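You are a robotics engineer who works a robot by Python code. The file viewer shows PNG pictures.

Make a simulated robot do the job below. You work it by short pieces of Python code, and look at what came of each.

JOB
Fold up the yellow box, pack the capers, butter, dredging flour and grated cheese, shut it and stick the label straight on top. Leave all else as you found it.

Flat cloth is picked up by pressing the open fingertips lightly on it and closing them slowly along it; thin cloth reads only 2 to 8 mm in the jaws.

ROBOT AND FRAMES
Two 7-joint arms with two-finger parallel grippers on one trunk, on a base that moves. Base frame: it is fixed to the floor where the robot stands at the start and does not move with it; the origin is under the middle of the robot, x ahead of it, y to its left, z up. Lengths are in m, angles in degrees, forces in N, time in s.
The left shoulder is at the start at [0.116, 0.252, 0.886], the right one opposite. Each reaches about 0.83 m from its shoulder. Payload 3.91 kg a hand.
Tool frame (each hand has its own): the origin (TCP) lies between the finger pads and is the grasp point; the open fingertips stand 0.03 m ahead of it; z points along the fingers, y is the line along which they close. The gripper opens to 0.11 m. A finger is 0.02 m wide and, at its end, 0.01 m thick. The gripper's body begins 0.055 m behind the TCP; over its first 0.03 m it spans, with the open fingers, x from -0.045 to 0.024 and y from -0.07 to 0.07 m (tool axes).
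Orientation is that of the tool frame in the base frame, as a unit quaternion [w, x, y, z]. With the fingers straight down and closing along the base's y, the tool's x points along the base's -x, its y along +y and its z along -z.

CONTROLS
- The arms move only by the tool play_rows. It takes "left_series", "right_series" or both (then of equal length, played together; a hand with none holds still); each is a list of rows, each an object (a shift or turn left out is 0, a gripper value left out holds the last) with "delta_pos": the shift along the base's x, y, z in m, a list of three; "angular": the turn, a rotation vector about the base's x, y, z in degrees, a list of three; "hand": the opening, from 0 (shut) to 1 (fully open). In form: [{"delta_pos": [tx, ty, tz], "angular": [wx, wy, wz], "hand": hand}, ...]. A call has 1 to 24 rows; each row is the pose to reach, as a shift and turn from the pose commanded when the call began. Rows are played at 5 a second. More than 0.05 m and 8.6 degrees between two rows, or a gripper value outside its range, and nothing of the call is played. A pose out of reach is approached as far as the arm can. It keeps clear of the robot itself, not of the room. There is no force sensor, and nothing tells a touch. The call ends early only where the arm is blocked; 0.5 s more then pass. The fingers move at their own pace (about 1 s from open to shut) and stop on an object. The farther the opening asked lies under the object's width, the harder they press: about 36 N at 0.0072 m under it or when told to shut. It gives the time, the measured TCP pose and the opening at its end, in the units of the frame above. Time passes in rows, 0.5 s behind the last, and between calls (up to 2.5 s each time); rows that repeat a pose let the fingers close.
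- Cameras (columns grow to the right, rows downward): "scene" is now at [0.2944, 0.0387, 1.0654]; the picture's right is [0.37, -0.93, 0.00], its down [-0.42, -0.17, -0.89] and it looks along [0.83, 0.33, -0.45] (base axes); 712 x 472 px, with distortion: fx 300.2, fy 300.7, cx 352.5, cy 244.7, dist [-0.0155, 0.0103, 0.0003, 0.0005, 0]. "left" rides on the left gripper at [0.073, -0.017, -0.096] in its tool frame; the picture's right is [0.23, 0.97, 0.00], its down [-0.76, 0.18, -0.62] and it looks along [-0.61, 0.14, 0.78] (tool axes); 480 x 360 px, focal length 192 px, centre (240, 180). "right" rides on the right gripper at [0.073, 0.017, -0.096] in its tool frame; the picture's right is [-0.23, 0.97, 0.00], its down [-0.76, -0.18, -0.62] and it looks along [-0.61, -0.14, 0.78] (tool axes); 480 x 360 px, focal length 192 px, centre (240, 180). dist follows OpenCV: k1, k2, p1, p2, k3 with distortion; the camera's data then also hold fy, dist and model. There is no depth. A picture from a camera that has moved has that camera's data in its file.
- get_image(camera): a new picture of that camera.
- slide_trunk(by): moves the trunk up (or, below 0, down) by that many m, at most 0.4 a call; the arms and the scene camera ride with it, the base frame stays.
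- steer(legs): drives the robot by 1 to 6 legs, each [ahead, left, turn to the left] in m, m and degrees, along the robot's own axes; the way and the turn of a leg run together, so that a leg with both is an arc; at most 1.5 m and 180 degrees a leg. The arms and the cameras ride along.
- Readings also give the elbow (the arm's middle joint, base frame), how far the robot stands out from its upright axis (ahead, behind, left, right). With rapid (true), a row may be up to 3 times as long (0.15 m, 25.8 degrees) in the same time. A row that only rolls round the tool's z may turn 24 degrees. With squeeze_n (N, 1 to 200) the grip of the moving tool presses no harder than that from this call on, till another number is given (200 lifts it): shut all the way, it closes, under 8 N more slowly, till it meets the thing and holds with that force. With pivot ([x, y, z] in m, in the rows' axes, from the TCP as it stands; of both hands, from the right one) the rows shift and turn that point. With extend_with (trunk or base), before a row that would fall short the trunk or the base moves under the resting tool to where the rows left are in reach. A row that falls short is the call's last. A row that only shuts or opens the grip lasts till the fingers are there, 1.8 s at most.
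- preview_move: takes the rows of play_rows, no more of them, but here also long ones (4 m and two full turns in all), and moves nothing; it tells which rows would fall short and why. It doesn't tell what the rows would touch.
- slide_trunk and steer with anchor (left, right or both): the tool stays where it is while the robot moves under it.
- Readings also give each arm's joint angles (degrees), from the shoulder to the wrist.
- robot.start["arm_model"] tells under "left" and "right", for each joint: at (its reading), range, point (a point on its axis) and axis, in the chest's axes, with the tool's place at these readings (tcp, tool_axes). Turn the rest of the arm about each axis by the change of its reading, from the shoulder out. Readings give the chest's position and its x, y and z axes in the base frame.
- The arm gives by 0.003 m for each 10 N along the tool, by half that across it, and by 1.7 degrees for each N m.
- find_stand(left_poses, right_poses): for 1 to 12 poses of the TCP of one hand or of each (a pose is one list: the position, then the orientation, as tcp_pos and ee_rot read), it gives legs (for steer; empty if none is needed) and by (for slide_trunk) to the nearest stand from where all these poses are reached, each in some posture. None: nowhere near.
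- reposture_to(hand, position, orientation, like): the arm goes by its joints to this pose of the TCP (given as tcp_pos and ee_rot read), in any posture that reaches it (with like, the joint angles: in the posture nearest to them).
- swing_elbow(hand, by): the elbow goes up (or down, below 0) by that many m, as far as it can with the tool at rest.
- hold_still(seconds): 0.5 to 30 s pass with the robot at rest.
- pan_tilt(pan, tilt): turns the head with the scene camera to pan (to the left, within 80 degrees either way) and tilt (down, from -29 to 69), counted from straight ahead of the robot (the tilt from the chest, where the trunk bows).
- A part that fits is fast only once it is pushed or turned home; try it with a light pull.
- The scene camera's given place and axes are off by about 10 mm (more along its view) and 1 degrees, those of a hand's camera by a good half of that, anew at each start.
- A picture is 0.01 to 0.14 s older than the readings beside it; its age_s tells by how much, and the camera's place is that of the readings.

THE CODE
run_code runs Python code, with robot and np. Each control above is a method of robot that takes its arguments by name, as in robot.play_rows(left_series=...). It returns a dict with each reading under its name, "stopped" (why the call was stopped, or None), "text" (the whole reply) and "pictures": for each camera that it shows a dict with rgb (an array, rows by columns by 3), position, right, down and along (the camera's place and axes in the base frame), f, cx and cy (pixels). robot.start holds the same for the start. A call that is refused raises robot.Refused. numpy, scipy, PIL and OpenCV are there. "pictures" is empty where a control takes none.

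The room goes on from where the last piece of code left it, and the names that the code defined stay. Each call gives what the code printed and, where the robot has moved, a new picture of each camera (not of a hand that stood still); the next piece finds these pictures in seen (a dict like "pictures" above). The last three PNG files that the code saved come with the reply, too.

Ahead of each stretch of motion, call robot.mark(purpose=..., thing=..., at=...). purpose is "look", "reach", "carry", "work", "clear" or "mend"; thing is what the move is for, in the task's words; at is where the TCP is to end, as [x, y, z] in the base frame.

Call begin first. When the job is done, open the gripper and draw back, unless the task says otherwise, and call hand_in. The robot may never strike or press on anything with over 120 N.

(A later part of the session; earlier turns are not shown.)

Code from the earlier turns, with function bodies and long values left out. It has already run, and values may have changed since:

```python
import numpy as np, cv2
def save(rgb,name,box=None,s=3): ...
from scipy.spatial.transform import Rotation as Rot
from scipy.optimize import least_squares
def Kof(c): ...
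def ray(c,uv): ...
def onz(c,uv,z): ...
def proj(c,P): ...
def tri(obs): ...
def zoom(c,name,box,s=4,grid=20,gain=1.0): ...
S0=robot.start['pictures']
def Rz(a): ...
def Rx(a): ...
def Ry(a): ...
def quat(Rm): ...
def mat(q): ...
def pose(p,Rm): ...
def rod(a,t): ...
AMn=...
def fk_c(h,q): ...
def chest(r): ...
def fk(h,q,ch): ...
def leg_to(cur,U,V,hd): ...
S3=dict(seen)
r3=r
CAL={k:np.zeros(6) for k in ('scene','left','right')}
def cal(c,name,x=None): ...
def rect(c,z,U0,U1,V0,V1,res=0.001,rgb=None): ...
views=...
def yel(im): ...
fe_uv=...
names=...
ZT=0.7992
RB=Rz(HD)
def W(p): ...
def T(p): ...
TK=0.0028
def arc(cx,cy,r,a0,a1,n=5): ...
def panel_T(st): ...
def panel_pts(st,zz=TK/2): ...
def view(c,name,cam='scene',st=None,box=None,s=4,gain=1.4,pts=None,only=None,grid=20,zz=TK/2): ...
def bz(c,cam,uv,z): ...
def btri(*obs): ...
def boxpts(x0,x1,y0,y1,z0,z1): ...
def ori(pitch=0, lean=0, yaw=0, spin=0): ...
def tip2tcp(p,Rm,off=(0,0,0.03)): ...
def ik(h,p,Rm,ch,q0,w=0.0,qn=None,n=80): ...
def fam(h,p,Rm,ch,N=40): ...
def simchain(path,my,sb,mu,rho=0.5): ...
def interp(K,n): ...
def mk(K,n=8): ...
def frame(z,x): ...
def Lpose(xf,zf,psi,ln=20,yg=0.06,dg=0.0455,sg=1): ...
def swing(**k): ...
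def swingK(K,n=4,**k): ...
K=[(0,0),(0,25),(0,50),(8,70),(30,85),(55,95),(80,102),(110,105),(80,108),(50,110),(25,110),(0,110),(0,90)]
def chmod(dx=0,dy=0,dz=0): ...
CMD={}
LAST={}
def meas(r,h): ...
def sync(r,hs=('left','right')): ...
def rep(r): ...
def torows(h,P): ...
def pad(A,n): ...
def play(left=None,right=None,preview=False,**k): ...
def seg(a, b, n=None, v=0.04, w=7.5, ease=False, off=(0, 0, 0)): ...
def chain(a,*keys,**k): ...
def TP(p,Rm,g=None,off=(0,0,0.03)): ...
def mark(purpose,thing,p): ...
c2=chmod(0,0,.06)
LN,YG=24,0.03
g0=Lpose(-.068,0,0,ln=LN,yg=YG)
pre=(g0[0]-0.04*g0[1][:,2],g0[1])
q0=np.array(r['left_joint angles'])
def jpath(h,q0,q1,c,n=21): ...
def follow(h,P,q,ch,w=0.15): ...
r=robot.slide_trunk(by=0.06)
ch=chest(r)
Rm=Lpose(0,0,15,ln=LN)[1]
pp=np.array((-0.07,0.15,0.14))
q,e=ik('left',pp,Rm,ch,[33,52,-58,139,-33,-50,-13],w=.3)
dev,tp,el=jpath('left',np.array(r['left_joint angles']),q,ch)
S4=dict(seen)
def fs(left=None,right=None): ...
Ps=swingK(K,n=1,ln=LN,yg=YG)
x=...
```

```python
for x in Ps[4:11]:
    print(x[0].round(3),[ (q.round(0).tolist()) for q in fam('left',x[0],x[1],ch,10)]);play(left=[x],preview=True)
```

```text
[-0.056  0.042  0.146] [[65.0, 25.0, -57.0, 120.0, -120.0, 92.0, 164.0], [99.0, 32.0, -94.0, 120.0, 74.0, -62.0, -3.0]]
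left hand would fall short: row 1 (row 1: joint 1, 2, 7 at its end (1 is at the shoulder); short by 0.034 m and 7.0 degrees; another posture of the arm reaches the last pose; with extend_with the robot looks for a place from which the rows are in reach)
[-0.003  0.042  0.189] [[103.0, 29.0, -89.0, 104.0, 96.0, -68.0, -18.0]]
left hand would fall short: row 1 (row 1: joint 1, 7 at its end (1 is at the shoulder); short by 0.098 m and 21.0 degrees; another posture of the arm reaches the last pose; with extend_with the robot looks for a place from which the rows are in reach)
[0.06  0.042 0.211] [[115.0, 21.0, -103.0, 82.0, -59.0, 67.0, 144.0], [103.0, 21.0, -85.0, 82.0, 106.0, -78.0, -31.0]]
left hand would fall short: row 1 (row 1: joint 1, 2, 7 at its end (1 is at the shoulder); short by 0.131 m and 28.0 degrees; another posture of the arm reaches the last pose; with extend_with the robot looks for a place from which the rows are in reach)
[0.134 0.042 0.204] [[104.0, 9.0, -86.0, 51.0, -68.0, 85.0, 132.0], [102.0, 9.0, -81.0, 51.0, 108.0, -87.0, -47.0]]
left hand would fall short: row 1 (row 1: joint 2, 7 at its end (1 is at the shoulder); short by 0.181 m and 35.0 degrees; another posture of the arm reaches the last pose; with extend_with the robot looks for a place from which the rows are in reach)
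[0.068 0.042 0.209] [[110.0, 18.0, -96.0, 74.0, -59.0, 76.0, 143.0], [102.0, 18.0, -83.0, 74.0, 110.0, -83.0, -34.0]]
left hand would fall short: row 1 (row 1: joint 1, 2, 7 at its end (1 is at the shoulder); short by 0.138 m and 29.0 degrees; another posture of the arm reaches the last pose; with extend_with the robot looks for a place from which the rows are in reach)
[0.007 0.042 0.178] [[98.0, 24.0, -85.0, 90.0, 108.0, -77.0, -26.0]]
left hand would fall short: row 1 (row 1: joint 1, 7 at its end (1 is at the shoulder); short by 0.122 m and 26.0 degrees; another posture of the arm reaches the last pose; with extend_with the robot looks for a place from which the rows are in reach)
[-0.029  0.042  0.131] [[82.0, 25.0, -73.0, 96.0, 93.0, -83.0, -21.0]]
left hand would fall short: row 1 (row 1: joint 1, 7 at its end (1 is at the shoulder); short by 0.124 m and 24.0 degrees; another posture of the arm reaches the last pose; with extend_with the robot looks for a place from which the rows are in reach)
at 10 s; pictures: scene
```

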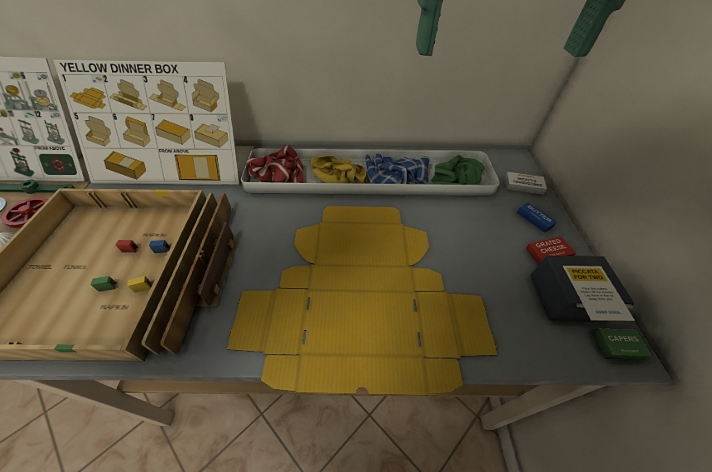

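```python
q0=np.array(LAST['r']['left_joint angles'])
def devs(h,q0,q1,c,n=15):
    p=np.array([T(fk(h,q0+(np.array(q1)-q0)*t,c)[0]) for t in np.linspace(0,1,n)])
    d=p[-1]-p[0];tt=np.clip((p-p[0])@d/(d@d),0,1)
    return np.linalg.norm(p-p[0]-tt[:,None]*d,axis=1).max(),np.linalg.norm(p-np.linspace(p[0],p[-1],n),axis=1).max(),p[:,2].min()
print(devs('left',q0,q,ch))
C=[]
for ps in (10,25,40,55):
  for ln in (0,24):
    for x in (-0.05,0.02):
      for y in (0.15,0.25,0.33):
        for z in (0.16,0.25):
            Rm_=Lpose(0,0,ps,ln=ln)[1];p_=np.array((x,y,z))
            qq,e=ik('left',p_,Rm_,ch,[33,45,-50,125,-10,-50,-20],w=.3)
            if e<1e-3 and qq[3]<138 and qq[1]<75: C.append((devs('left',q0,qq,ch),ps,ln,p_,qq))
C.sort(key=lambda c:c[0][1])
for c in C[:15]: print(np.round(c[0],2),c[1:4],c[4].round(0))
```

```text
(np.float64(0.1731491160635131), np.float64(0.1731500881132896), np.float64(0.13990959781435353))
[0.09 0.09 0.16] (10, 24, array([0.02, 0.33, 0.16])) [ 10.  65. -18. 122. -32. -11.   2.]
[0.09 0.09 0.25] (10, 24, array([0.02, 0.25, 0.25])) [ 37.  68. -38. 137.  -5. -33. -17.]
[0.08 0.1  0.16] (10, 24, array([-0.05,  0.33,  0.16])) [-18.  67.   0. 132. -59. -14.  26.]
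[0.11 0.11 0.16] (10, 24, array([-0.05,  0.25,  0.16])) [  8.  65. -30. 137. -40. -28.   1.]
[0.12 0.12 0.16] (10, 0, array([0.02, 0.33, 0.16])) [ 20.  60. -33. 130. -31. -49.  -6.]
[0.12 0.12 0.16] (10, 24, array([0.02, 0.25, 0.16])) [ 25.  59. -36. 127. -24. -25. -11.]
[0.13 0.13 0.16] (25, 0, array([0.02, 0.33, 0.16])) [ 32.  66. -39. 133.  -4. -57. -17.]
[0.11 0.14 0.25] (25, 24, array([0.02, 0.25, 0.25])) [ 50.  70. -43. 138.  26. -42. -29.]
[0.13 0.14 0.16] (25, 24, array([0.02, 0.25, 0.16])) [ 39.  65. -46. 130.   7. -33. -24.]
[0.15 0.15 0.16] (10, 0, array([0.02, 0.25, 0.16])) [ 26.  46. -41. 131. -33. -58. -19.]
[0.17 0.17 0.16] (25, 0, array([0.02, 0.25, 0.16])) [ 37.  49. -45. 135.  -8. -70. -26.]
[0.17 0.18 0.16] (40, 0, array([0.02, 0.33, 0.16])) [ 46.  67. -44. 133.  22. -65. -27.]
[0.18 0.18 0.16] (10, 24, array([0.02, 0.15, 0.16])) [ 35.  44. -49. 128. -23. -39. -23.]
[0.16 0.19 0.16] (40, 24, array([0.02, 0.25, 0.16])) [ 51.  66. -51. 130.  36. -43. -35.]
[0.17 0.19 0.25] (40, 0, array([0.02, 0.33, 0.25])) [ 59.  70. -41. 137.  37. -74. -31.]
at 10 s; pictures: none, as the robot has not moved
```

```python
def repost(h,p,Rm,q):
    r=robot.reposture_to(hand=h,position=[float(v) for v in W(p)],orientation=[float(v) for v in quat(RB@Rm)],like=[float(v) for v in q])
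    CMD[h]=(np.array(p,float),Rm);rep(r);return r
mark('reach','yellow box front wall',g0[0])
for ps,ln,p_ in [(8,24,(-0.03,0.2,0.16)),(10,24,(0.0,0.24,0.17)),(10,24,(0.02,0.3,0.18))]:
    Rm=Lpose(0,0,ps,ln=ln)[1];p_=np.array(p_)
    q,e=ik('left',p_,Rm,ch,[25,55,-40,127,-24,-25,-11],w=.3)
    Q,e2,mg,st=follow('left',seg((p_,Rm),pre,v=.02),q,ch)
    print(p_,q.round(0),np.round(devs('left',q0,q,ch),2),e2,mg.round(0),Q[-1].round(0))
    try:
        r=repost('left',p_,Rm,q);break
    except robot.Refused as ex: print(ex)
```

```text
[-0.03  0.2   0.16] [ 18.  54. -39. 135. -33. -32. -15.] [0.14 0.14 0.16] 2.952785349160488e-05 [ 63.  54.  80.   9.  60.  68. 152.] [   8.   31.  -67.  108. -104.  -47.   20.]
it found no way there; nothing moved
[0.   0.24 0.17] [ 23.  60. -37. 132. -25. -28. -11.] [0.12 0.12 0.17] 2.4842500436184297e-05 [ 61.  53.  80.  11.  60.  69. 152.] [   7.   31.  -67.  108. -104.  -46.   20.]
it found no way there; nothing moved
[0.02 0.3  0.18] [ 18.  67. -27. 127. -25. -18.  -3.] [0.09 0.09 0.18] 2.1115331771863563e-05 [ 55.  48.  80.  14.  60.  69. 152.] [   7.   30.  -67.  108. -104.  -46.   20.]
t 14.0 stopped None
  left tcp [0.0193 0.2991 0.1805] tip [0.0463 0.287  0.1758] err mm [-0.7 -0.9  0.5] deg [-0.2 -0.1  0.1] gap 0.1099 
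     q [17.4, 67.0, -25.7, 127.2, -24.0, -18.2, -4.4] elbow [-0.39  0.56  0.26]
  right tcp [ 0.0152 -0.092   0.5049] tip [ 0.0151 -0.092   0.4749] err mm [-0.3  0.9  2.6] deg [-0.1 -0.1 -0.1] gap 0.1101 
     q [136.1, 23.2, -76.8, 82.5, -66.4, 115.3, -112.2] elbow [-0.1  -0.34  0.55]
at 14 s; pictures: scene, left
```

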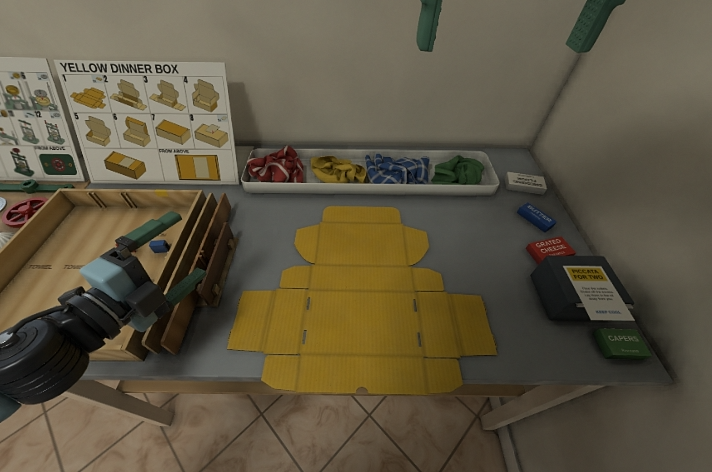

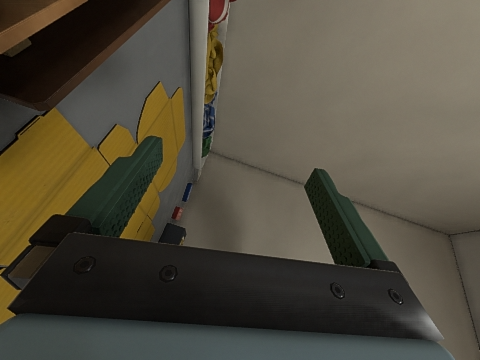

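```python
def bez(a,mids,b,n,ease=True):
    # smooth curve with control points; orientation and opening blend evenly
    C=np.array([a[0]]+list(mids)+[b[0]],float);rv=Rot.from_matrix(b[1]@a[1].T).as_rotvec();out=[]
    def pt(t):
        X=C.copy()
        while len(X)>1: X=X[:-1]*(1-t)+X[1:]*t
        return X[0]
    ts=np.linspace(0,1,200);Pp=np.array([pt(t) for t in ts]);sl=np.r_[0,np.cumsum(np.linalg.norm(np.diff(Pp,axis=0),axis=1))];sl=sl/max(sl[-1],1e-9)
    ga=a[2] if len(a)>2 else None;gb=b[2] if len(b)>2 else None
    for s in np.linspace(0,1,n+1)[1:]:
        if ease: s=0.55*s+0.45*s*s*(3-2*s)
        out.append((pt(np.interp(s,sl,ts)),Rot.from_rotvec(rv*s).as_matrix()@a[1],gb if ga is None or gb is None else ga+(gb-ga)*s))
    return out
def steps(h,P):
    P=[CMD[h]]+list(P)
    return round(max(np.linalg.norm(a[0]-b[0]) for a,b in zip(P[:-1],P[1:])),3),round(max(np.degrees(Rot.from_matrix(a[1]@b[1].T).magnitude()) for a,b in zip(P[:-1],P[1:])),1)
def predict(h,P):
    r=LAST['r'];c=chest(r);Q,e,mg,st=follow(h,P,np.array(r[h+'_joint angles']),c,w=0.05)
    el=np.array([T(fk(h,q,c)[2][3]) for q in Q]);print(h,'err',round(e,4),'margin',mg.round(0),'step',st.round(0),'end',Q[-1].round(0),'elbow end',el[-1].round(2),'y range',el[:,1].min().round(2),el[:,1].max().round(2))
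sync(r,['right'])
pre=(g0[0]-0.035*g0[1][:,2],g0[1],0.035)
PL=bez(CMD['left']+(0.11,),[(-0.10,0.16,0.18),(-0.19,0.06,0.10)],pre,16)
print(steps('left',PL));play(left=PL[1::3]+[pre]+Ps,preview=True)
Rpin=ori(0,-25,0,90)
pin=TP((0.2,-0.125,TK),Rpin,0.03,off=(0,0,.03))
pin=(pin[0]+[0,0,0.01*np.sin(np.radians(25))],Rpin,0.03)
PR=bez(CMD['right']+(0.11,),[(0.14,-0.13,0.35),(0.2,-0.14,0.15)],(pin[0]+[0,0,0.012],Rpin,0.03),16)
print(steps('right',PR));play(right=PR,preview=True);predict('right',PR)
```

```text
(np.float64(0.03), np.float64(0.8))
every row is in reach
(np.float64(0.039), np.float64(7.2))
every row is in reach
right err 0.0 margin [31. 42. 50. 40. 91.  5. 59.] step 5.0 end [ 91.  19. -88.  42. -73.  66. -74.] elbow end [-0.08 -0.32  0.3 ] y range -0.36 -0.32
at 14 s; pictures: scene
```

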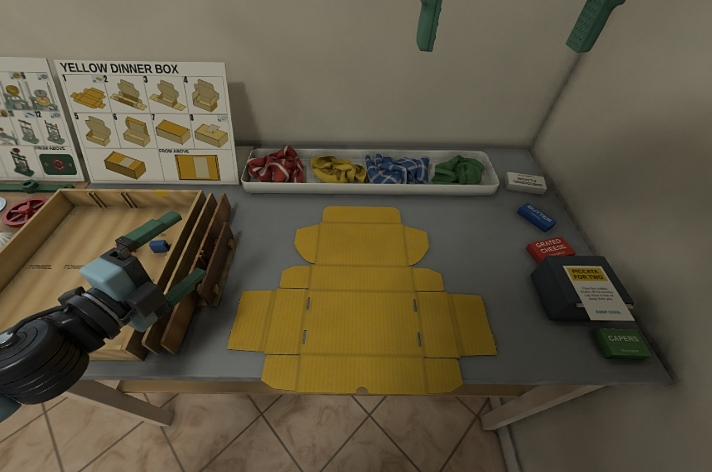

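```python
mark('reach','yellow box front wall and lid',pre[0])
r=play(left=PL,right=PR)
```

```text
t 18.6 stopped None
  left tcp [-0.1771  0.0565  0.0007] tip [-0.1498  0.0441  0.0008] err mm [-0.2  0.  -0.7] deg [-0.  -0.2 -0.3] gap 0.0353 
     q [8.0, 30.5, -67.3, 107.5, -103.9, -46.3, 20.9] elbow [-0.45  0.4   0.11]
  right tcp [ 0.2005 -0.1396  0.043 ] tip [ 0.2005 -0.1271  0.0157] err mm [ 0.5 -1.9 -3.2] deg [-0.3 -0.2  0.2] gap 0.0299 
     q [94.1, 18.5, -98.5, 40.1, -63.7, 62.3, -76.2] elbow [-0.07 -0.31  0.32]
at 19 s; pictures: scene, right, left
```

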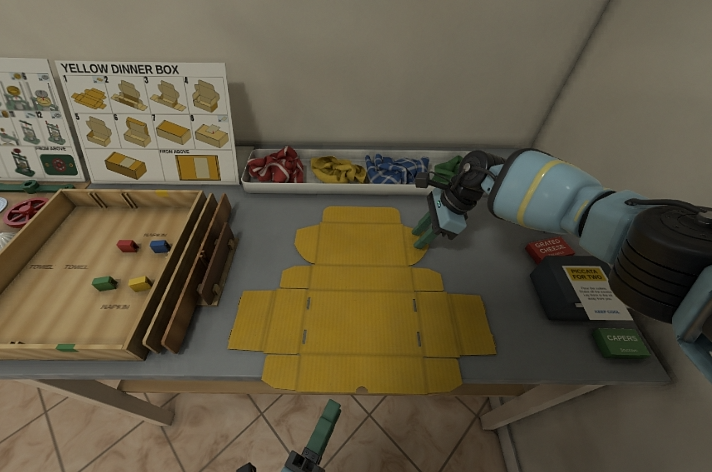

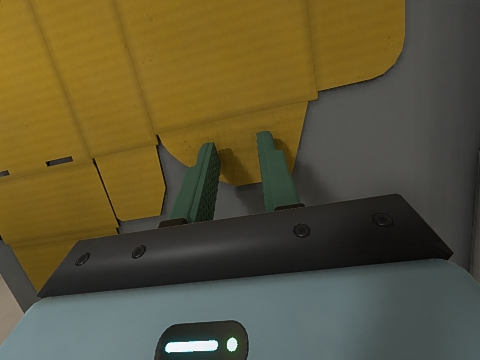

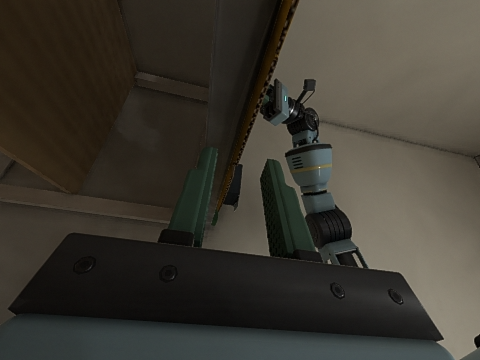

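```python
S5=dict(seen)
view(seen['left'],'a.png','left',st={},box=(150,0,370,260),s=5,only=['F','eFL'],gain=2,pts=[(-0.109,y,z) for y in (0.1,0.06,0.03,0,-.05) for z in (0,-0.03)],zz=TK)
view(seen['right'],'b.png','right',st={},box=(0,0,480,280),s=3.5,gain=1.6,zz=TK)
```

```text
at 19 s; pictures: a.png, b.png
```

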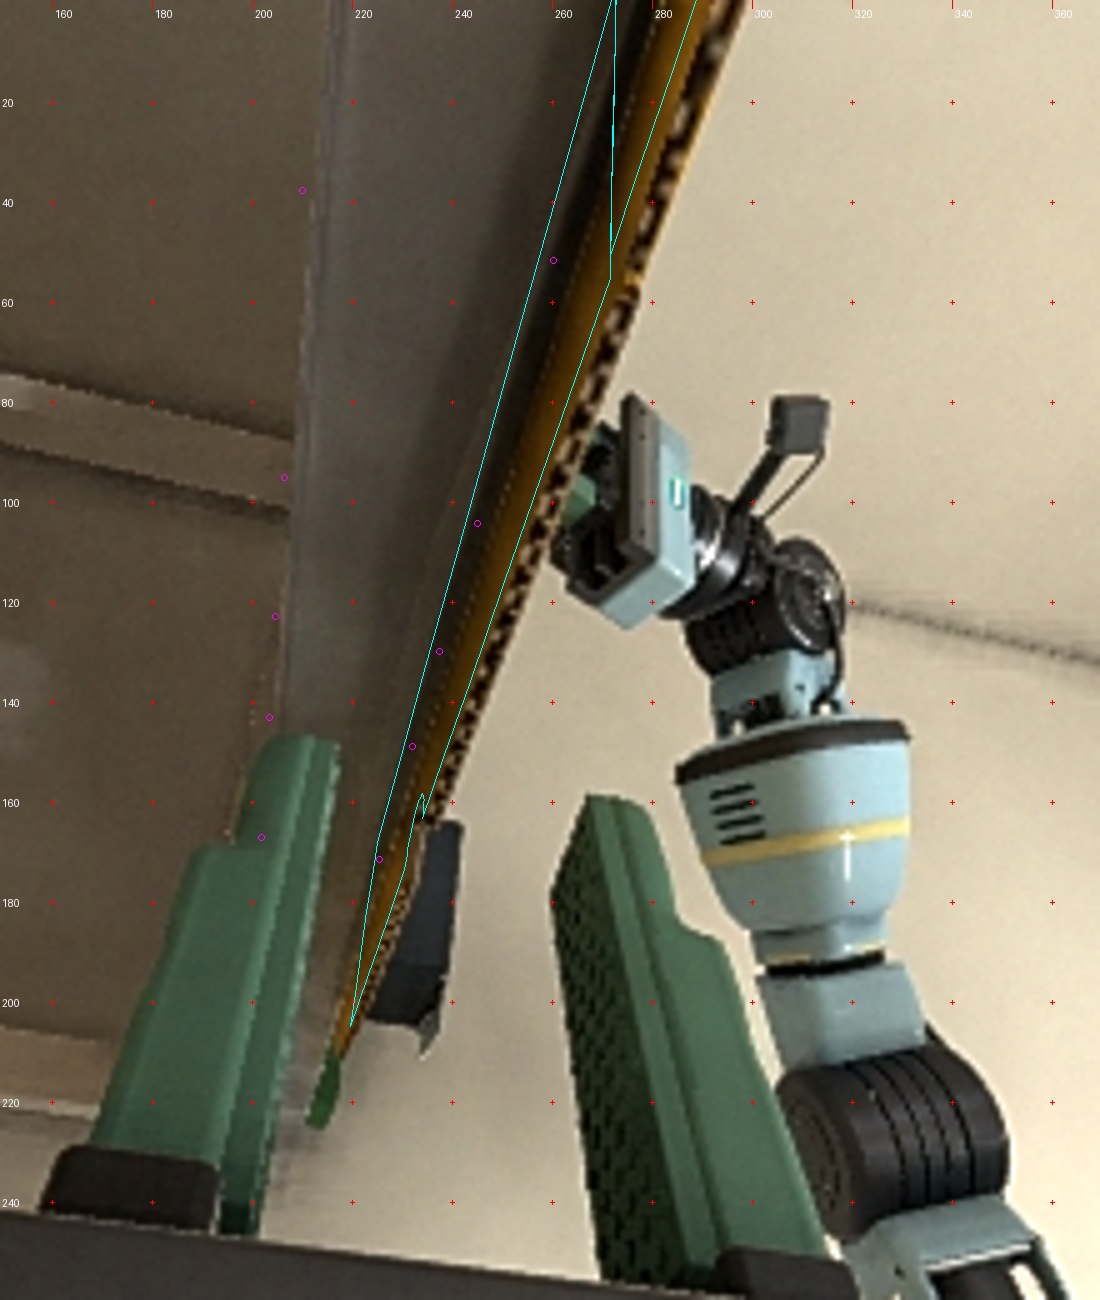

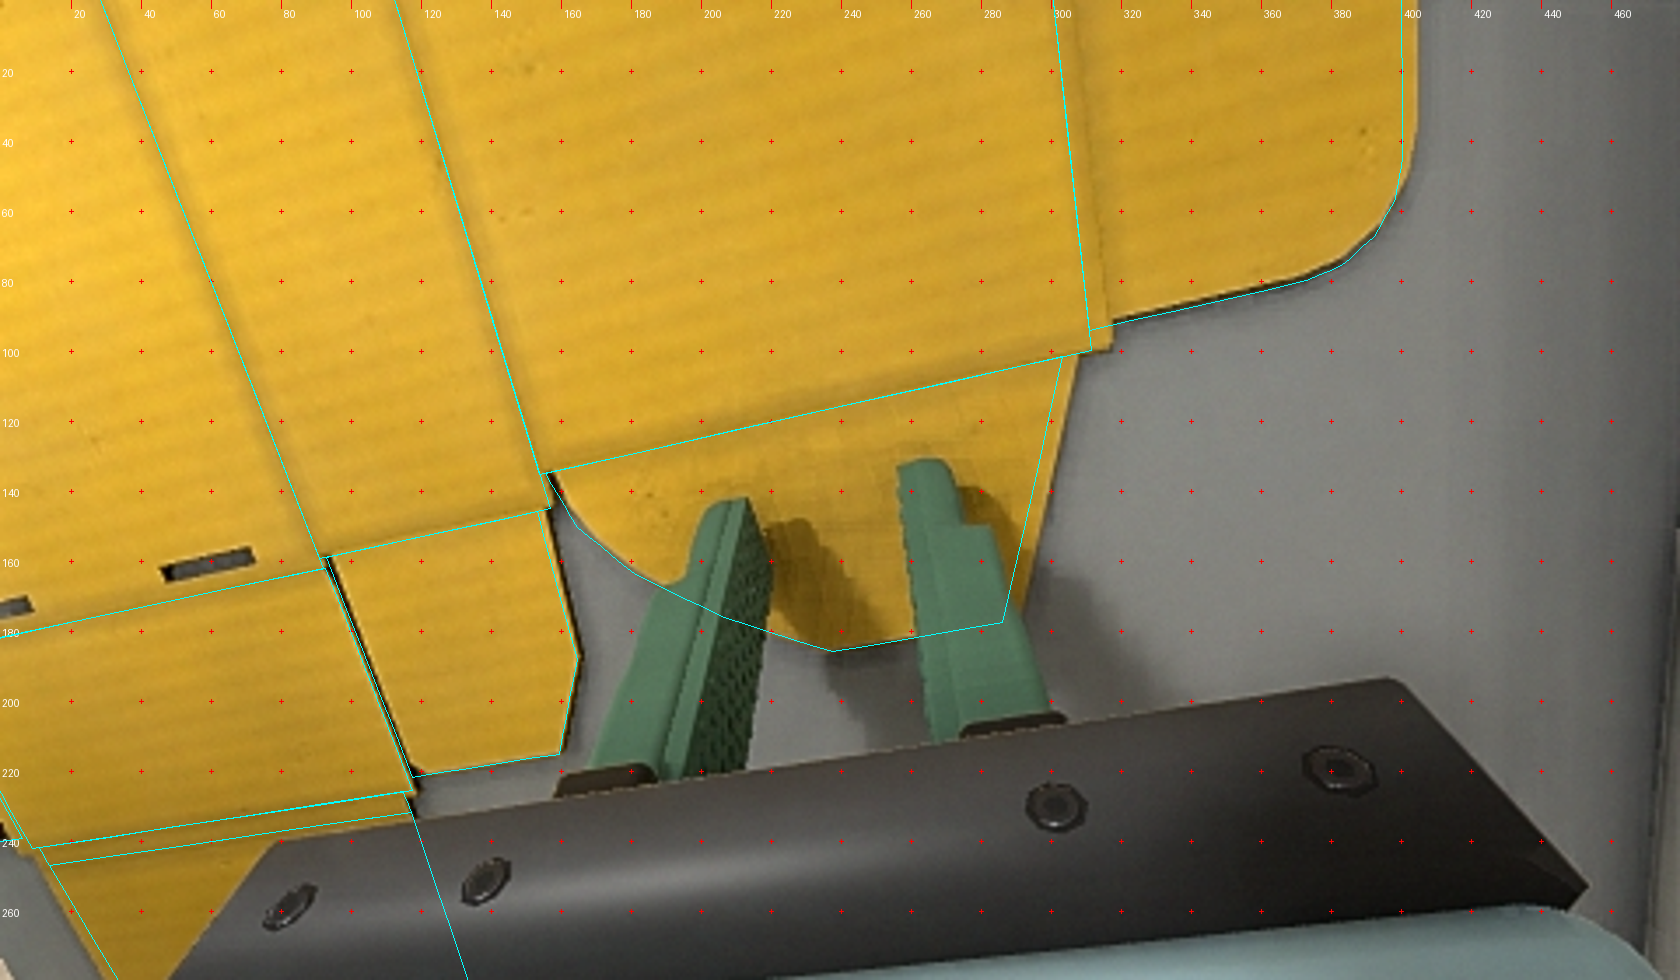

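```python
def tips(r,h,g=None,e=0.0):
    p,Rm=meas(r,h);g=r[h+'_finger_gap'] if g is None else g
    return np.array([p+Rm@np.array([x,s*(g/2+e),0.03]) for s in(-1,1) for x in (-.01,.01)])
r5=r
view(S5['left'],'a.png','left',box=(185,130,305,200),s=12,gain=2,pts=tips(r5,'left'),grid=10)
view(S3['left'],'b.png','left',box=(130,120,350,200),s=8,gain=2,pts=tips(r3,'left'),grid=10)
view(S5['right'],'c.png','right',box=(185,115,305,185),s=12,gain=1.6,pts=tips(r5,'right'),grid=10)
for S,rr,h in((S5,r5,'left'),(S3,r3,'left'),(S5,r5,'right'),(S3,r3,'right')): print(proj(cal(S[h],h),W(tips(rr,h))).round(1).tolist())
```

```text
[[212.0, 165.1], [215.8, 142.4], [256.0, 173.3], [263.4, 152.0]]
[[164.9, 162.5], [164.4, 138.7], [301.5, 187.3], [312.4, 167.9]]
[[218.7, 162.4], [210.7, 140.5], [255.2, 155.2], [250.2, 132.0]]
[[175.3, 171.1], [164.2, 151.0], [309.2, 145.4], [309.1, 120.5]]
at 19 s; pictures: a.png, b.png, c.png
```

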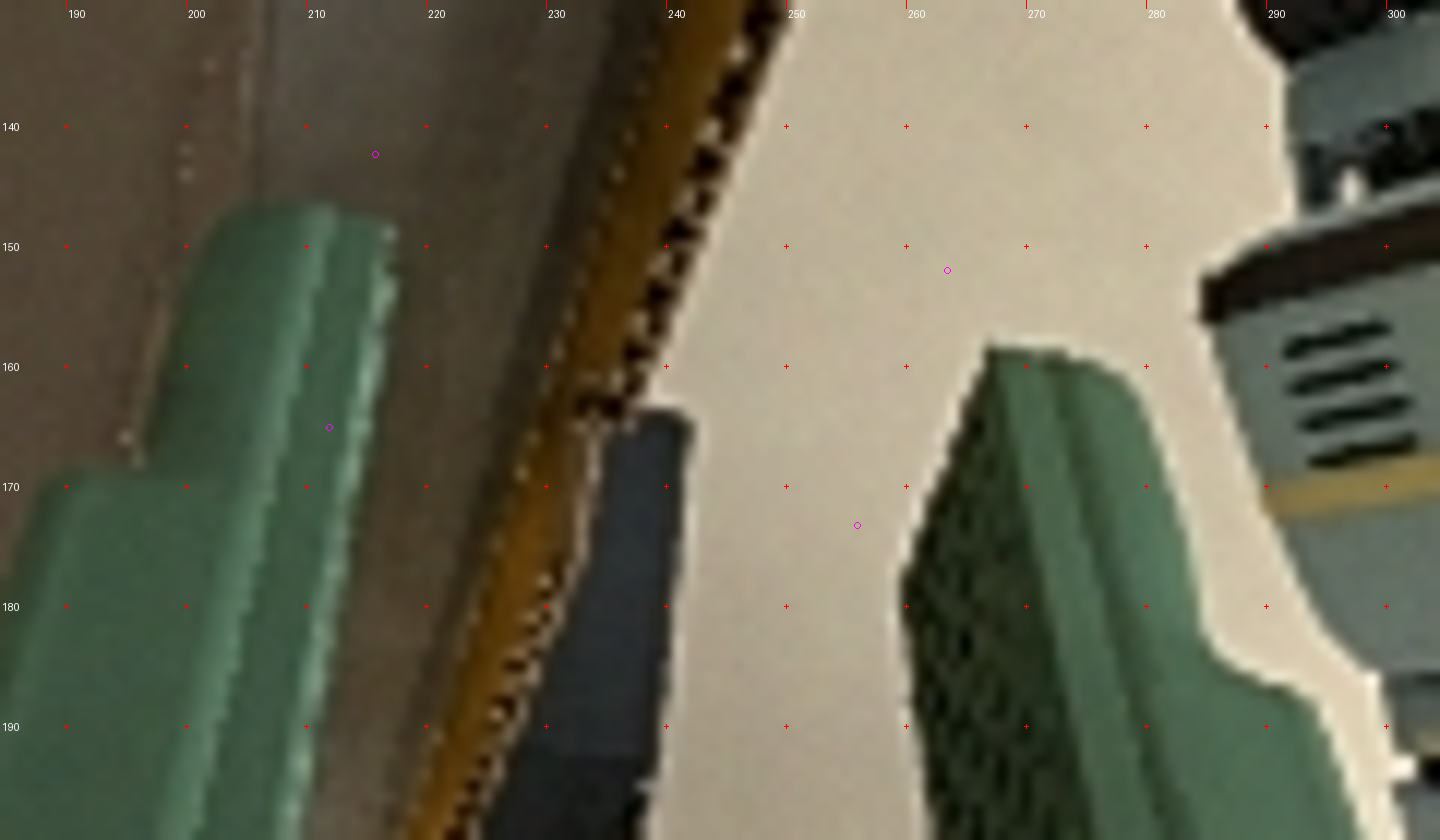

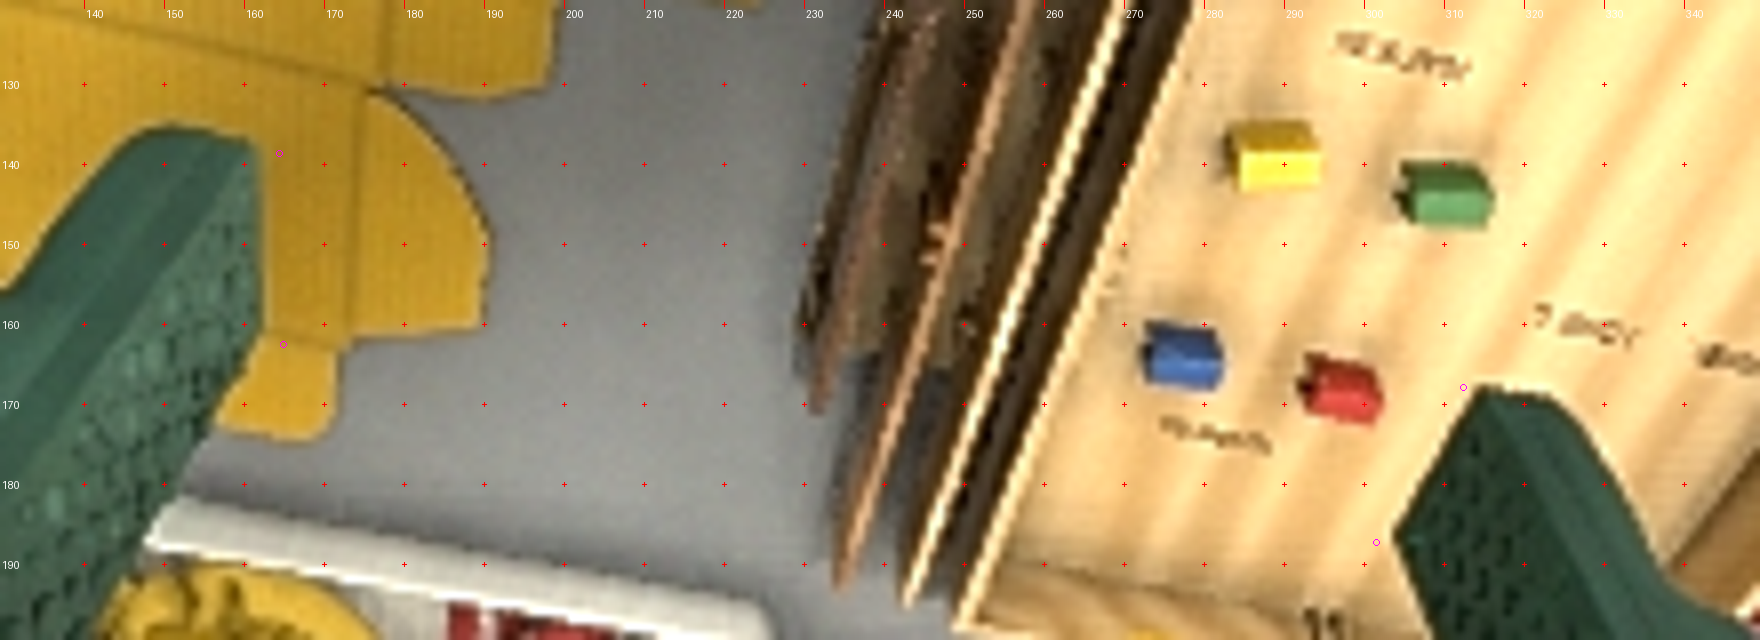

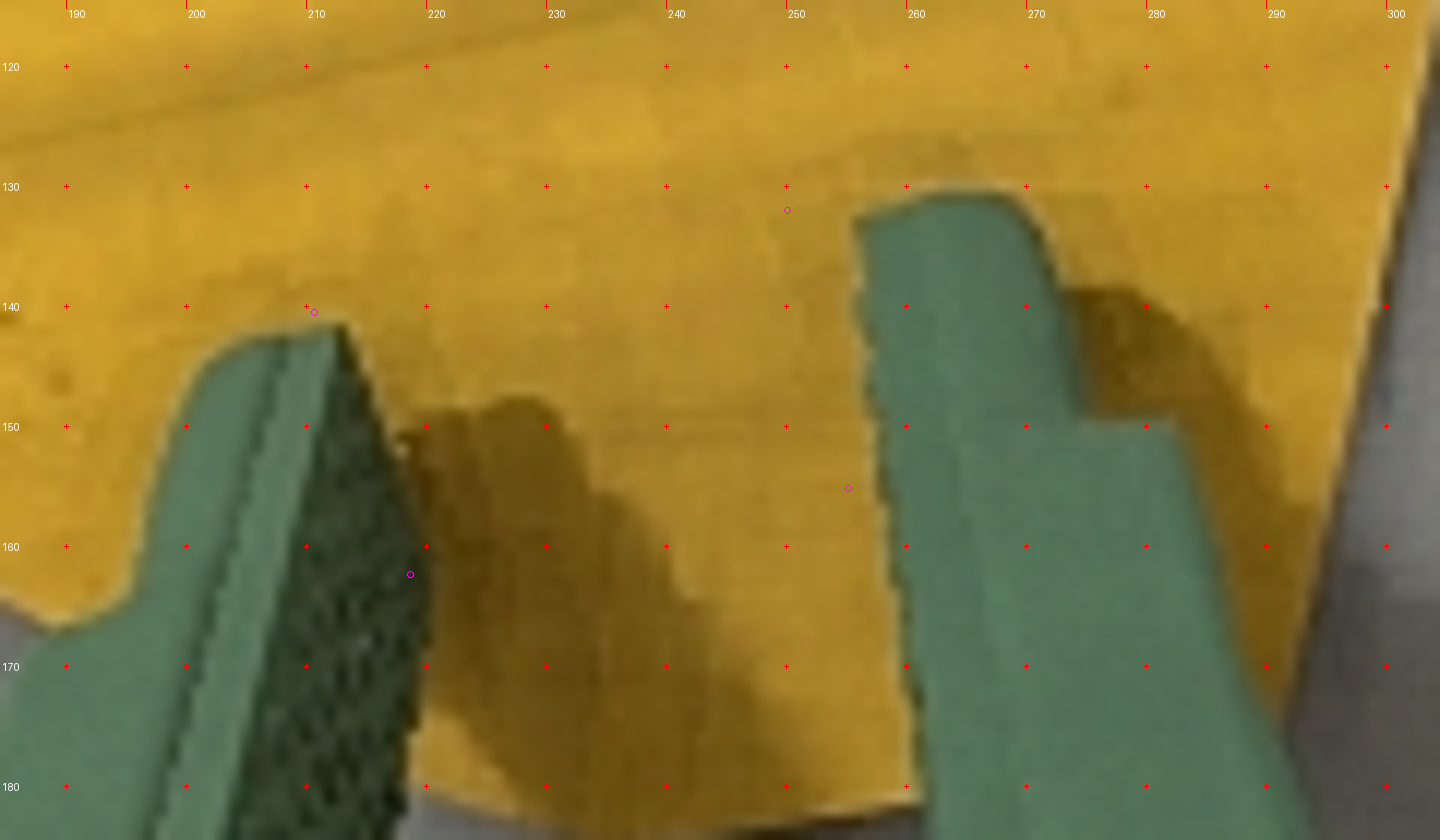

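```python
def camtool(c,r,h):
    p=np.array(r[h+'_tcp_pos']);Rm=mat(r[h+'_ee_rot']);return Rm.T@(c['position']-p),Rm.T@c['along'],Rm.T@c['right']
for h in ('left','right'):
    print(h,'start',camtool(S0[h],robot.start,h))
    print(h,'S3',camtool(S3[h],r3,h))
    print(h,'S5',camtool(S5[h],r5,h))
    if h in r5['pictures']: print(h,'r5',camtool(r5['pictures'][h],r5,h))
x=robot.get_image(camera='left');print(x['text']);print(x['pictures']['left']['position'],S5['left']['position'])
```

```text
left start (array([ 0.0724, -0.0198, -0.0955]), array([-0.6082,  0.1379,  0.7816]), array([0.2248, 0.9743, 0.003 ]))
left S3 (array([ 0.0742, -0.0199, -0.0953]), array([-0.6059,  0.139 ,  0.7833]), array([0.2255, 0.9742, 0.0016]))
left S5 (array([ 0.0706, -0.018 , -0.0978]), array([-0.6061,  0.1436,  0.7823]), array([ 0.2286,  0.9735, -0.0015]))
right start (array([ 0.0713,  0.0157, -0.0955]), array([-0.6071, -0.1427,  0.7816]), array([-0.2283,  0.9736,  0.0006]))
right S3 (array([ 0.0726,  0.0165, -0.0972]), array([-0.6077, -0.141 ,  0.7815]), array([-0.2258,  0.9742,  0.0002]))
right S5 (array([ 0.0712,  0.018 , -0.0963]), array([-0.6056, -0.1421,  0.7829]), array([-0.2292,  0.9733, -0.0004]))
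taken
[0.4342 0.1685 0.7817] [0.4342 0.1685 0.7817]
at 19 s; pictures: none, as the robot has not moved
```

```python
def nomcam(h):
    s=-1 if h=='left' else 1
    al=np.array([-0.6066,-0.1414*s,0.7823]);ri=np.array([-0.227*s,0.9739,0.0]);al/=np.linalg.norm(al);ri-=al*(al@ri);ri/=np.linalg.norm(ri)
    return dict(position=np.array([0.073,0.017*s,-0.096]),right=ri,down=np.cross(al,ri),along=al,f=191.8,cx=240.,cy=180.)
FT=[('left',.1099,-1,-1,(162.3,160.5)),('left',.1099,-1,1,(161.3,137.5)),('left',.1099,1,-1,(303.5,186.5)),('left',.1099,1,1,(314,167.5)),
('left',.0353,-1,1,(217.3,147.8)),('left',.0353,1,-1,(259.3,178.3)),('left',.0353,1,1,(266.9,158.5)),
('right',.0299,-1,-1,(220.6,161.5)),('right',.0299,-1,1,(213,141.5)),('right',.0299,1,1,(255.6,132.7)),
('right',.1101,-1,1,(162.5,152.5)),('right',.1101,-1,-1,(173.7,170.7)),('right',.1101,1,1,(313.7,120)),('right',.1101,1,-1,(313.5,144.5))]
def ftres(C,e=0.001,w=0.0095,zt=0.03):
    return np.array([proj(cal(nomcam(h),h,C[h]),(sx*w,sy*(g/2+e),zt))[0]-uv for h,g,sy,sx,uv in FT])
print(ftres(CAL).round(1).tolist())
views=views[:10]+[('scene',S4['scene']),('left',S4['left']),('right',S4['right']),('scene',S5['scene']),('right',S5['right'])]
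def rectB(c,z,U0,U1,V0,V1,res=0.001):
    us=np.arange(U1,U0-1e-9,-res);vs=np.arange(V1,V0-1e-9,-res);UU,VV=np.meshgrid(us,vs,indexing='ij')
    P=W(np.stack([UU.ravel(),VV.ravel(),np.full(UU.size,z)],1))
    Q=P-c['position'];Q=np.stack([Q@c['right'],Q@c['down'],Q@c['along']],1)
    x=Q[:,0]/Q[:,2];y=Q[:,1]/Q[:,2];r2=x*x+y*y;k=c.get('dist',np.zeros(5));f=1+k[0]*r2+k[1]*r2*r2
    u=(x*f+2*k[2]*x*y+k[3]*(r2+2*x*x))*c['f']+c['cx'];v=(y*f+k[2]*(r2+2*y*y)+2*k[3]*x*y)*c.get('fy',c['f'])+c['cy'];u[Q[:,2]<=0]=-9
    return cv2.remap(np.asarray(c['rgb']),u.reshape(UU.shape).astype(np.float32),v.reshape(UU.shape).astype(np.float32),cv2.INTER_CUBIC)
zb=TK
for it in range(2):
    cv=[cal(c,n) for n,c in views];F=np.array([T(onz(cv[0],uv,ZT+zb)) for uv in fe_uv]);obs=[]
    for j,f in enumerate(F):
        h=0.018;s=0.008
        tm=cv2.GaussianBlur(yel(rectB(cv[0],zb,f[0]-h,f[0]+h,f[1]-h,f[1]+h,0.0005)),(0,0),2);obs.append((0,j,np.array(fe_uv[j])))
        for i in range(1,len(views)):
            rr=rectB(cv[i],zb,f[0]-h-s,f[0]+h+s,f[1]-h-s,f[1]+h+s,0.0005);im=cv2.GaussianBlur(yel(rr),(0,0),2)
            m=cv2.matchTemplate(im,tm,cv2.TM_CCOEFF_NORMED);a,b=np.unravel_index(m.argmax(),m.shape)
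            pa=rr[a:a+tm.shape[0],b:b+tm.shape[1]].astype(int);bad=((pa[...,1]-pa[...,0]>12)|(pa.sum(-1)<20)).mean()
            if m.max()>0.85 and 0<a<m.shape[0]-1 and 0<b<m.shape[1]-1 and bad<0.02: obs.append((i,j,proj(cv[i],W((f[0]+s-a*0.0005,f[1]+s-b*0.0005,zb)))[0]))
    nv=len(views)
    def res(x):
        C={n:x[6*k:6*k+6] for k,n in enumerate(names)};z=x[18];d=x[22:22+3*nv].reshape(-1,3);P=W(np.c_[x[22+3*nv:].reshape(-1,2),np.full(len(F),z)])
        pr=[proj(cal(c,n,C[n]),P+d[i]) for i,(n,c) in enumerate(views)]
        e=[(pr[i][j]-uv)/0.3 for i,j,uv in obs]
        pri=[C[n]/np.array([.006]*3+[.01]*3)/(1 if n=='scene' else .6) for n in names]
        return np.concatenate(e+pri+[ftres(C,*x[19:22]).ravel()/0.6,(x[19:22]-[0.001,.0095,.03])/[.002,.001,.001],d.ravel()/0.0007])
    x0=np.r_[CAL['scene'],CAL['left'],CAL['right'],zb,0.001,.0095,.03,np.zeros(3*nv),F[:,:2].ravel()]
    so=least_squares(res,x0,loss='soft_l1',x_scale=0.001,max_nfev=25)
    for k,n in enumerate(names): CAL[n]=so.x[6*k:6*k+6]
    zb=so.x[18];print(len(obs),zb,so.x[19:22],CAL)
print(ftres(CAL,*so.x[19:22]).round(1).tolist());print((so.x[22:22+3*nv].reshape(-1,3)*1000).round(1).tolist())
Fx=so.x[22+3*nv:].reshape(-1,2);print(Fx[:4],Fx[:4].mean(0))
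view(S5['left'],'a.png','left',st={},box=(150,0,370,260),s=5,only=['F'],gain=2,zz=TK)
```

```text
[[-3.1, -1.7], [-3.0, -1.7], [-4.0, -2.0], [-4.3, -1.6], [-4.7, -1.2], [-3.4, -1.8], [-3.9, -1.9], [-1.6, 2.2], [-1.5, 1.7], [-2.2, 1.7], [0.1, 1.0], [-0.3, 1.8], [-3.4, 2.5], [-3.1, 1.7]]
281 0.0011221336770384546 [0.0007 0.0094 0.029 ] {'scene': array([-0.0038, -0.0108,  0.0202, -0.0218,  0.0155,  0.0033]), 'left': array([ 0.0002, -0.0075,  0.0018, -0.0013,  0.0015,  0.0041]), 'right': array([ 0.0032,  0.0032,  0.001 , -0.0089, -0.0049, -0.0072])}
281 0.0010971651147652375 [0.0007 0.0094 0.0288] {'scene': array([-0.0041, -0.0105,  0.0202, -0.0215,  0.0159,  0.0034]), 'left': array([ 0.0002, -0.0074,  0.0016, -0.0012,  0.0014,  0.0045]), 'right': array([ 0.0032,  0.0033,  0.001 , -0.0088, -0.0049, -0.0071])}
[[0.1, -0.1], [0.5, -0.1], [-0.2, -0.5], [-0.2, 0.1], [-0.5, 0.5], [0.1, -0.3], [-0.2, -0.2], [-0.2, 0.8], [0.0, -0.2], [-0.2, -0.2], [0.1, -0.7], [-0.3, 0.5], [0.4, 0.2], [0.3, -0.0]]
[[0.1, 0.1, -0.2], [0.4, 0.4, 0.6], [0.1, -0.3, 0.1], [-0.4, -0.1, -0.1], [0.1, -0.3, 0.0], [-2.1, 0.2, -0.1], [0.0, -0.4, -1.6], [0.0, -0.4, -0.1], [-1.0, 0.3, -0.1], [0.3, 0.2, 0.3], [-0.3, -0.1, -0.0], [1.6, 0.0, -0.2], [0.9, 0.1, 0.2], [-0.3, -0.1, -0.0], [0.1, 0.3, 0.7]]
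[[ 0.0361  0.1084]
 [-0.0356  0.1084]
 [ 0.0363 -0.1106]
 [-0.0349 -0.1104]] [ 0.0005 -0.0011]
at 19 s; pictures: a.png
```

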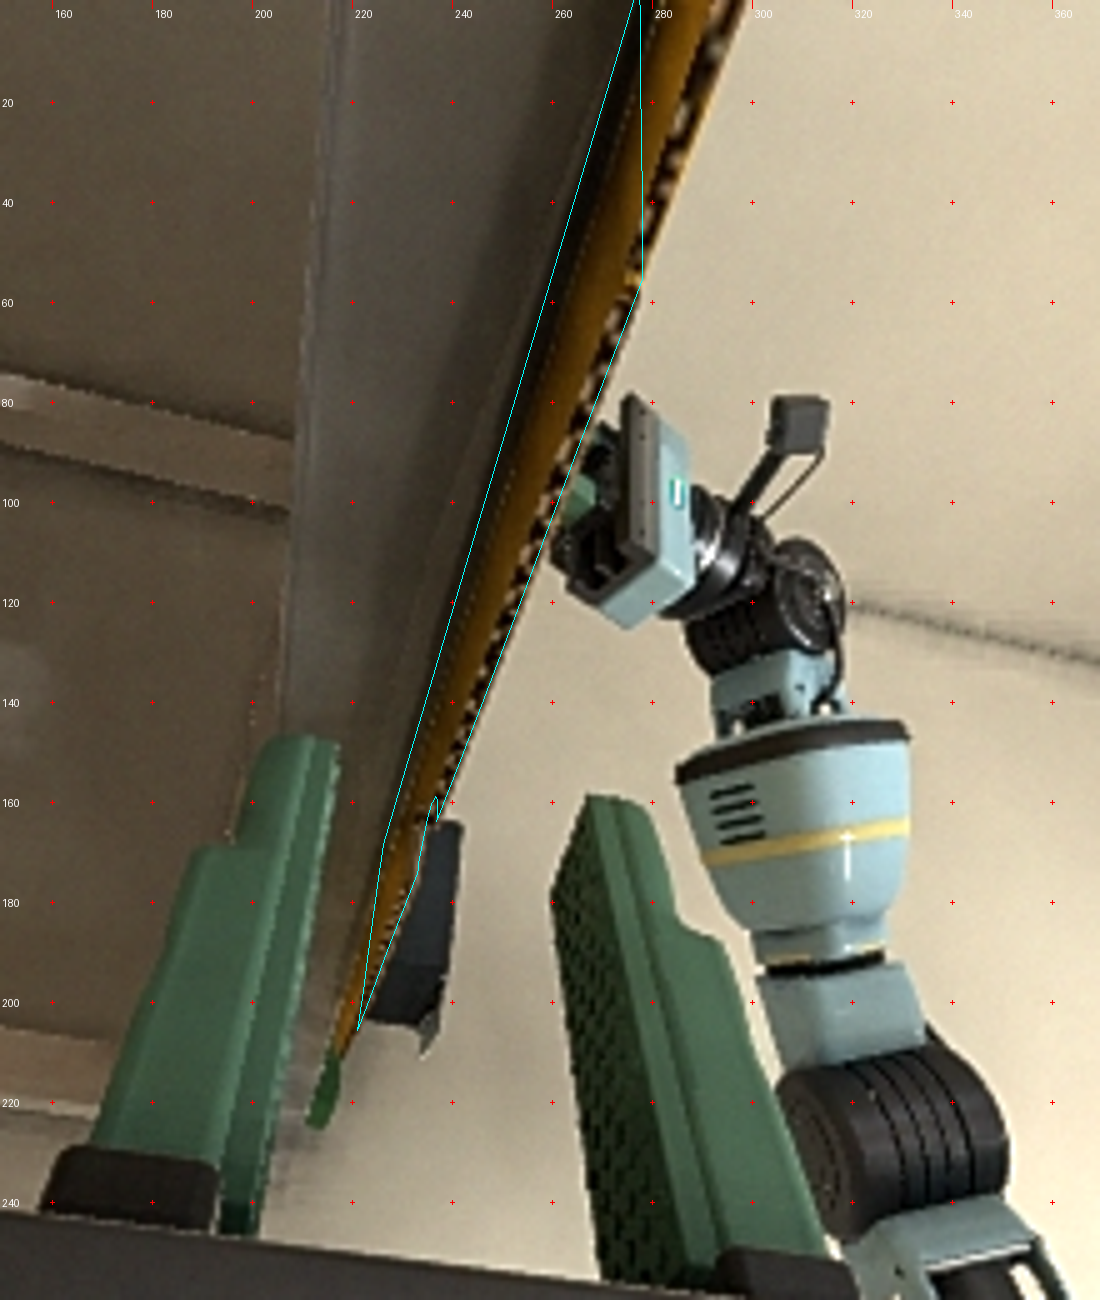

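```python
O=W((0.0005,-0.0011,-0.0004));ZT=O[2]
sh=np.array([0.0005,-0.0011,-0.0004])
CMD['left']=(CMD['left'][0]-sh,CMD['left'][1]);CMD['right']=(CMD['right'][0]-sh+[0.0003,-0.0009,-0.0026],CMD['right'][1])
def camtcp(c,h):
    n=nomcam(h);Mn=np.array([n['right'],n['down'],n['along']]).T;M=Rot.from_matrix(np.array([c['right'],c['down'],c['along']]).T).as_matrix();Rm=M@Mn.T
    return T(c['position']-Rm@n['position']),RB.T@Rm
def chk():
    for h in ('left','right'):
        if h in seen:
            p,Rm=camtcp(seen[h],h);print(h,'camera says err mm',((p-CMD[h][0])*1000).round(1),np.degrees(Rot.from_matrix(Rm@CMD[h][1].T).as_rotvec()).round(1))
chk()
gL=(g0[0]+[0,0,0.0005],g0[1])
PL=seg(CMD['left']+(0.035,),gL+(0.014,),n=4,ease=True)+[gL+(0.0,)]
pinp=(pin[0]+[0,0,-0.003],Rpin,0.03)
PR=seg(CMD['right']+(0.03,),pinp,n=4,ease=True)
mark('reach','yellow box front wall and lid',gL[0])
r=play(left=PL,right=PR,squeeze_n=25)
```

```text
left camera says err mm [-2.8 -1.3 -1.4] [-0.1 -0.2 -0.3]
right camera says err mm [ 1.  -2.6 -1.1] [-0.3 -0.2  0.1]
t 20.3 stopped None
  left tcp [-0.1451  0.0422  0.0022] tip [-0.1177  0.0299  0.0023] err mm [-0.2 -0.   0.3] deg [ 0.  -0.3 -0. ] gap 0.0024 
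     q [10.9, 26.7, -65.2, 105.2, -100.4, -43.0, 18.3] elbow [-0.44  0.39  0.1 ]
  right tcp [ 0.1996 -0.1391  0.0349] tip [ 0.1996 -0.1265  0.0077] err mm [-0.4 -1.4  3.7] deg [-0.2 -0.2  0.2] gap 0.0303 
     q [93.2, 17.9, -98.2, 38.8, -63.6, 62.0, -77.2] elbow [-0.08 -0.31  0.31]
at 20 s; pictures: scene, right, left
```

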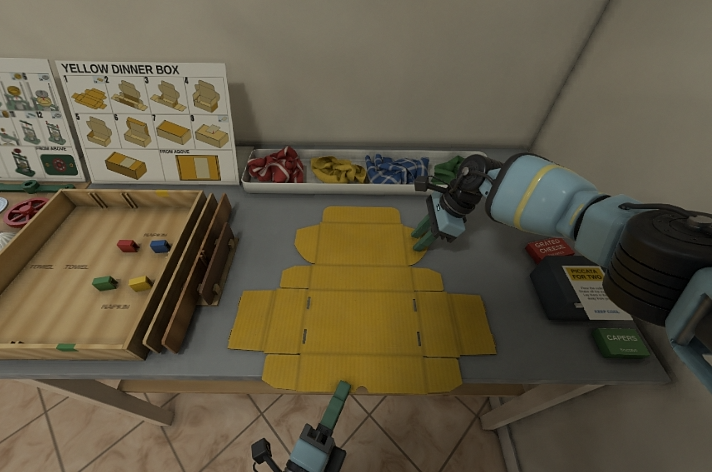

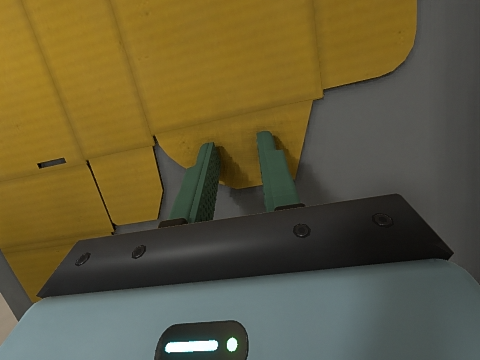

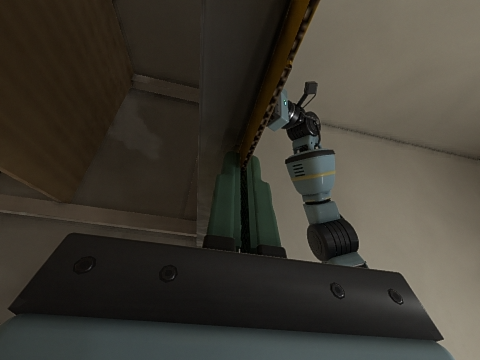

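```python
chk();S6=dict(seen);r6=r
def fingerpts(pose,g,th=0.008):
    p,Rm=pose[:2];return np.array([p+Rm@np.array([x,s*(g/2+t),0.029]) for s in(-1,1) for x in (-.0094,.0094) for t in (0.0005,)])
view(seen['scene'],'a.png',st={},box=(300,360,400,440),s=12,gain=1.8,pts=fingerpts(meas(r,'left'),0.0024+.016),only=['F'],zz=TK,grid=10)
view(seen['scene'],'b.png',st={},box=(390,205,460,265),s=14,gain=1.8,pts=fingerpts(meas(r,'right'),0.03),only=['dR'],zz=TK,grid=10)
view(seen['right'],'c.png','right',st={},box=(0,0,480,280),s=3.5,gain=1.6,zz=TK,pts=fingerpts(meas(r,'right'),0.03))
```

```text
left camera says err mm [-1.1 -2.  -0.7] [ 0.1 -0.2 -0.1]
right camera says err mm [-1.  -0.9  4.4] [-0.3 -0.2  0.1]
at 20 s; pictures: a.png, b.png, c.png
```

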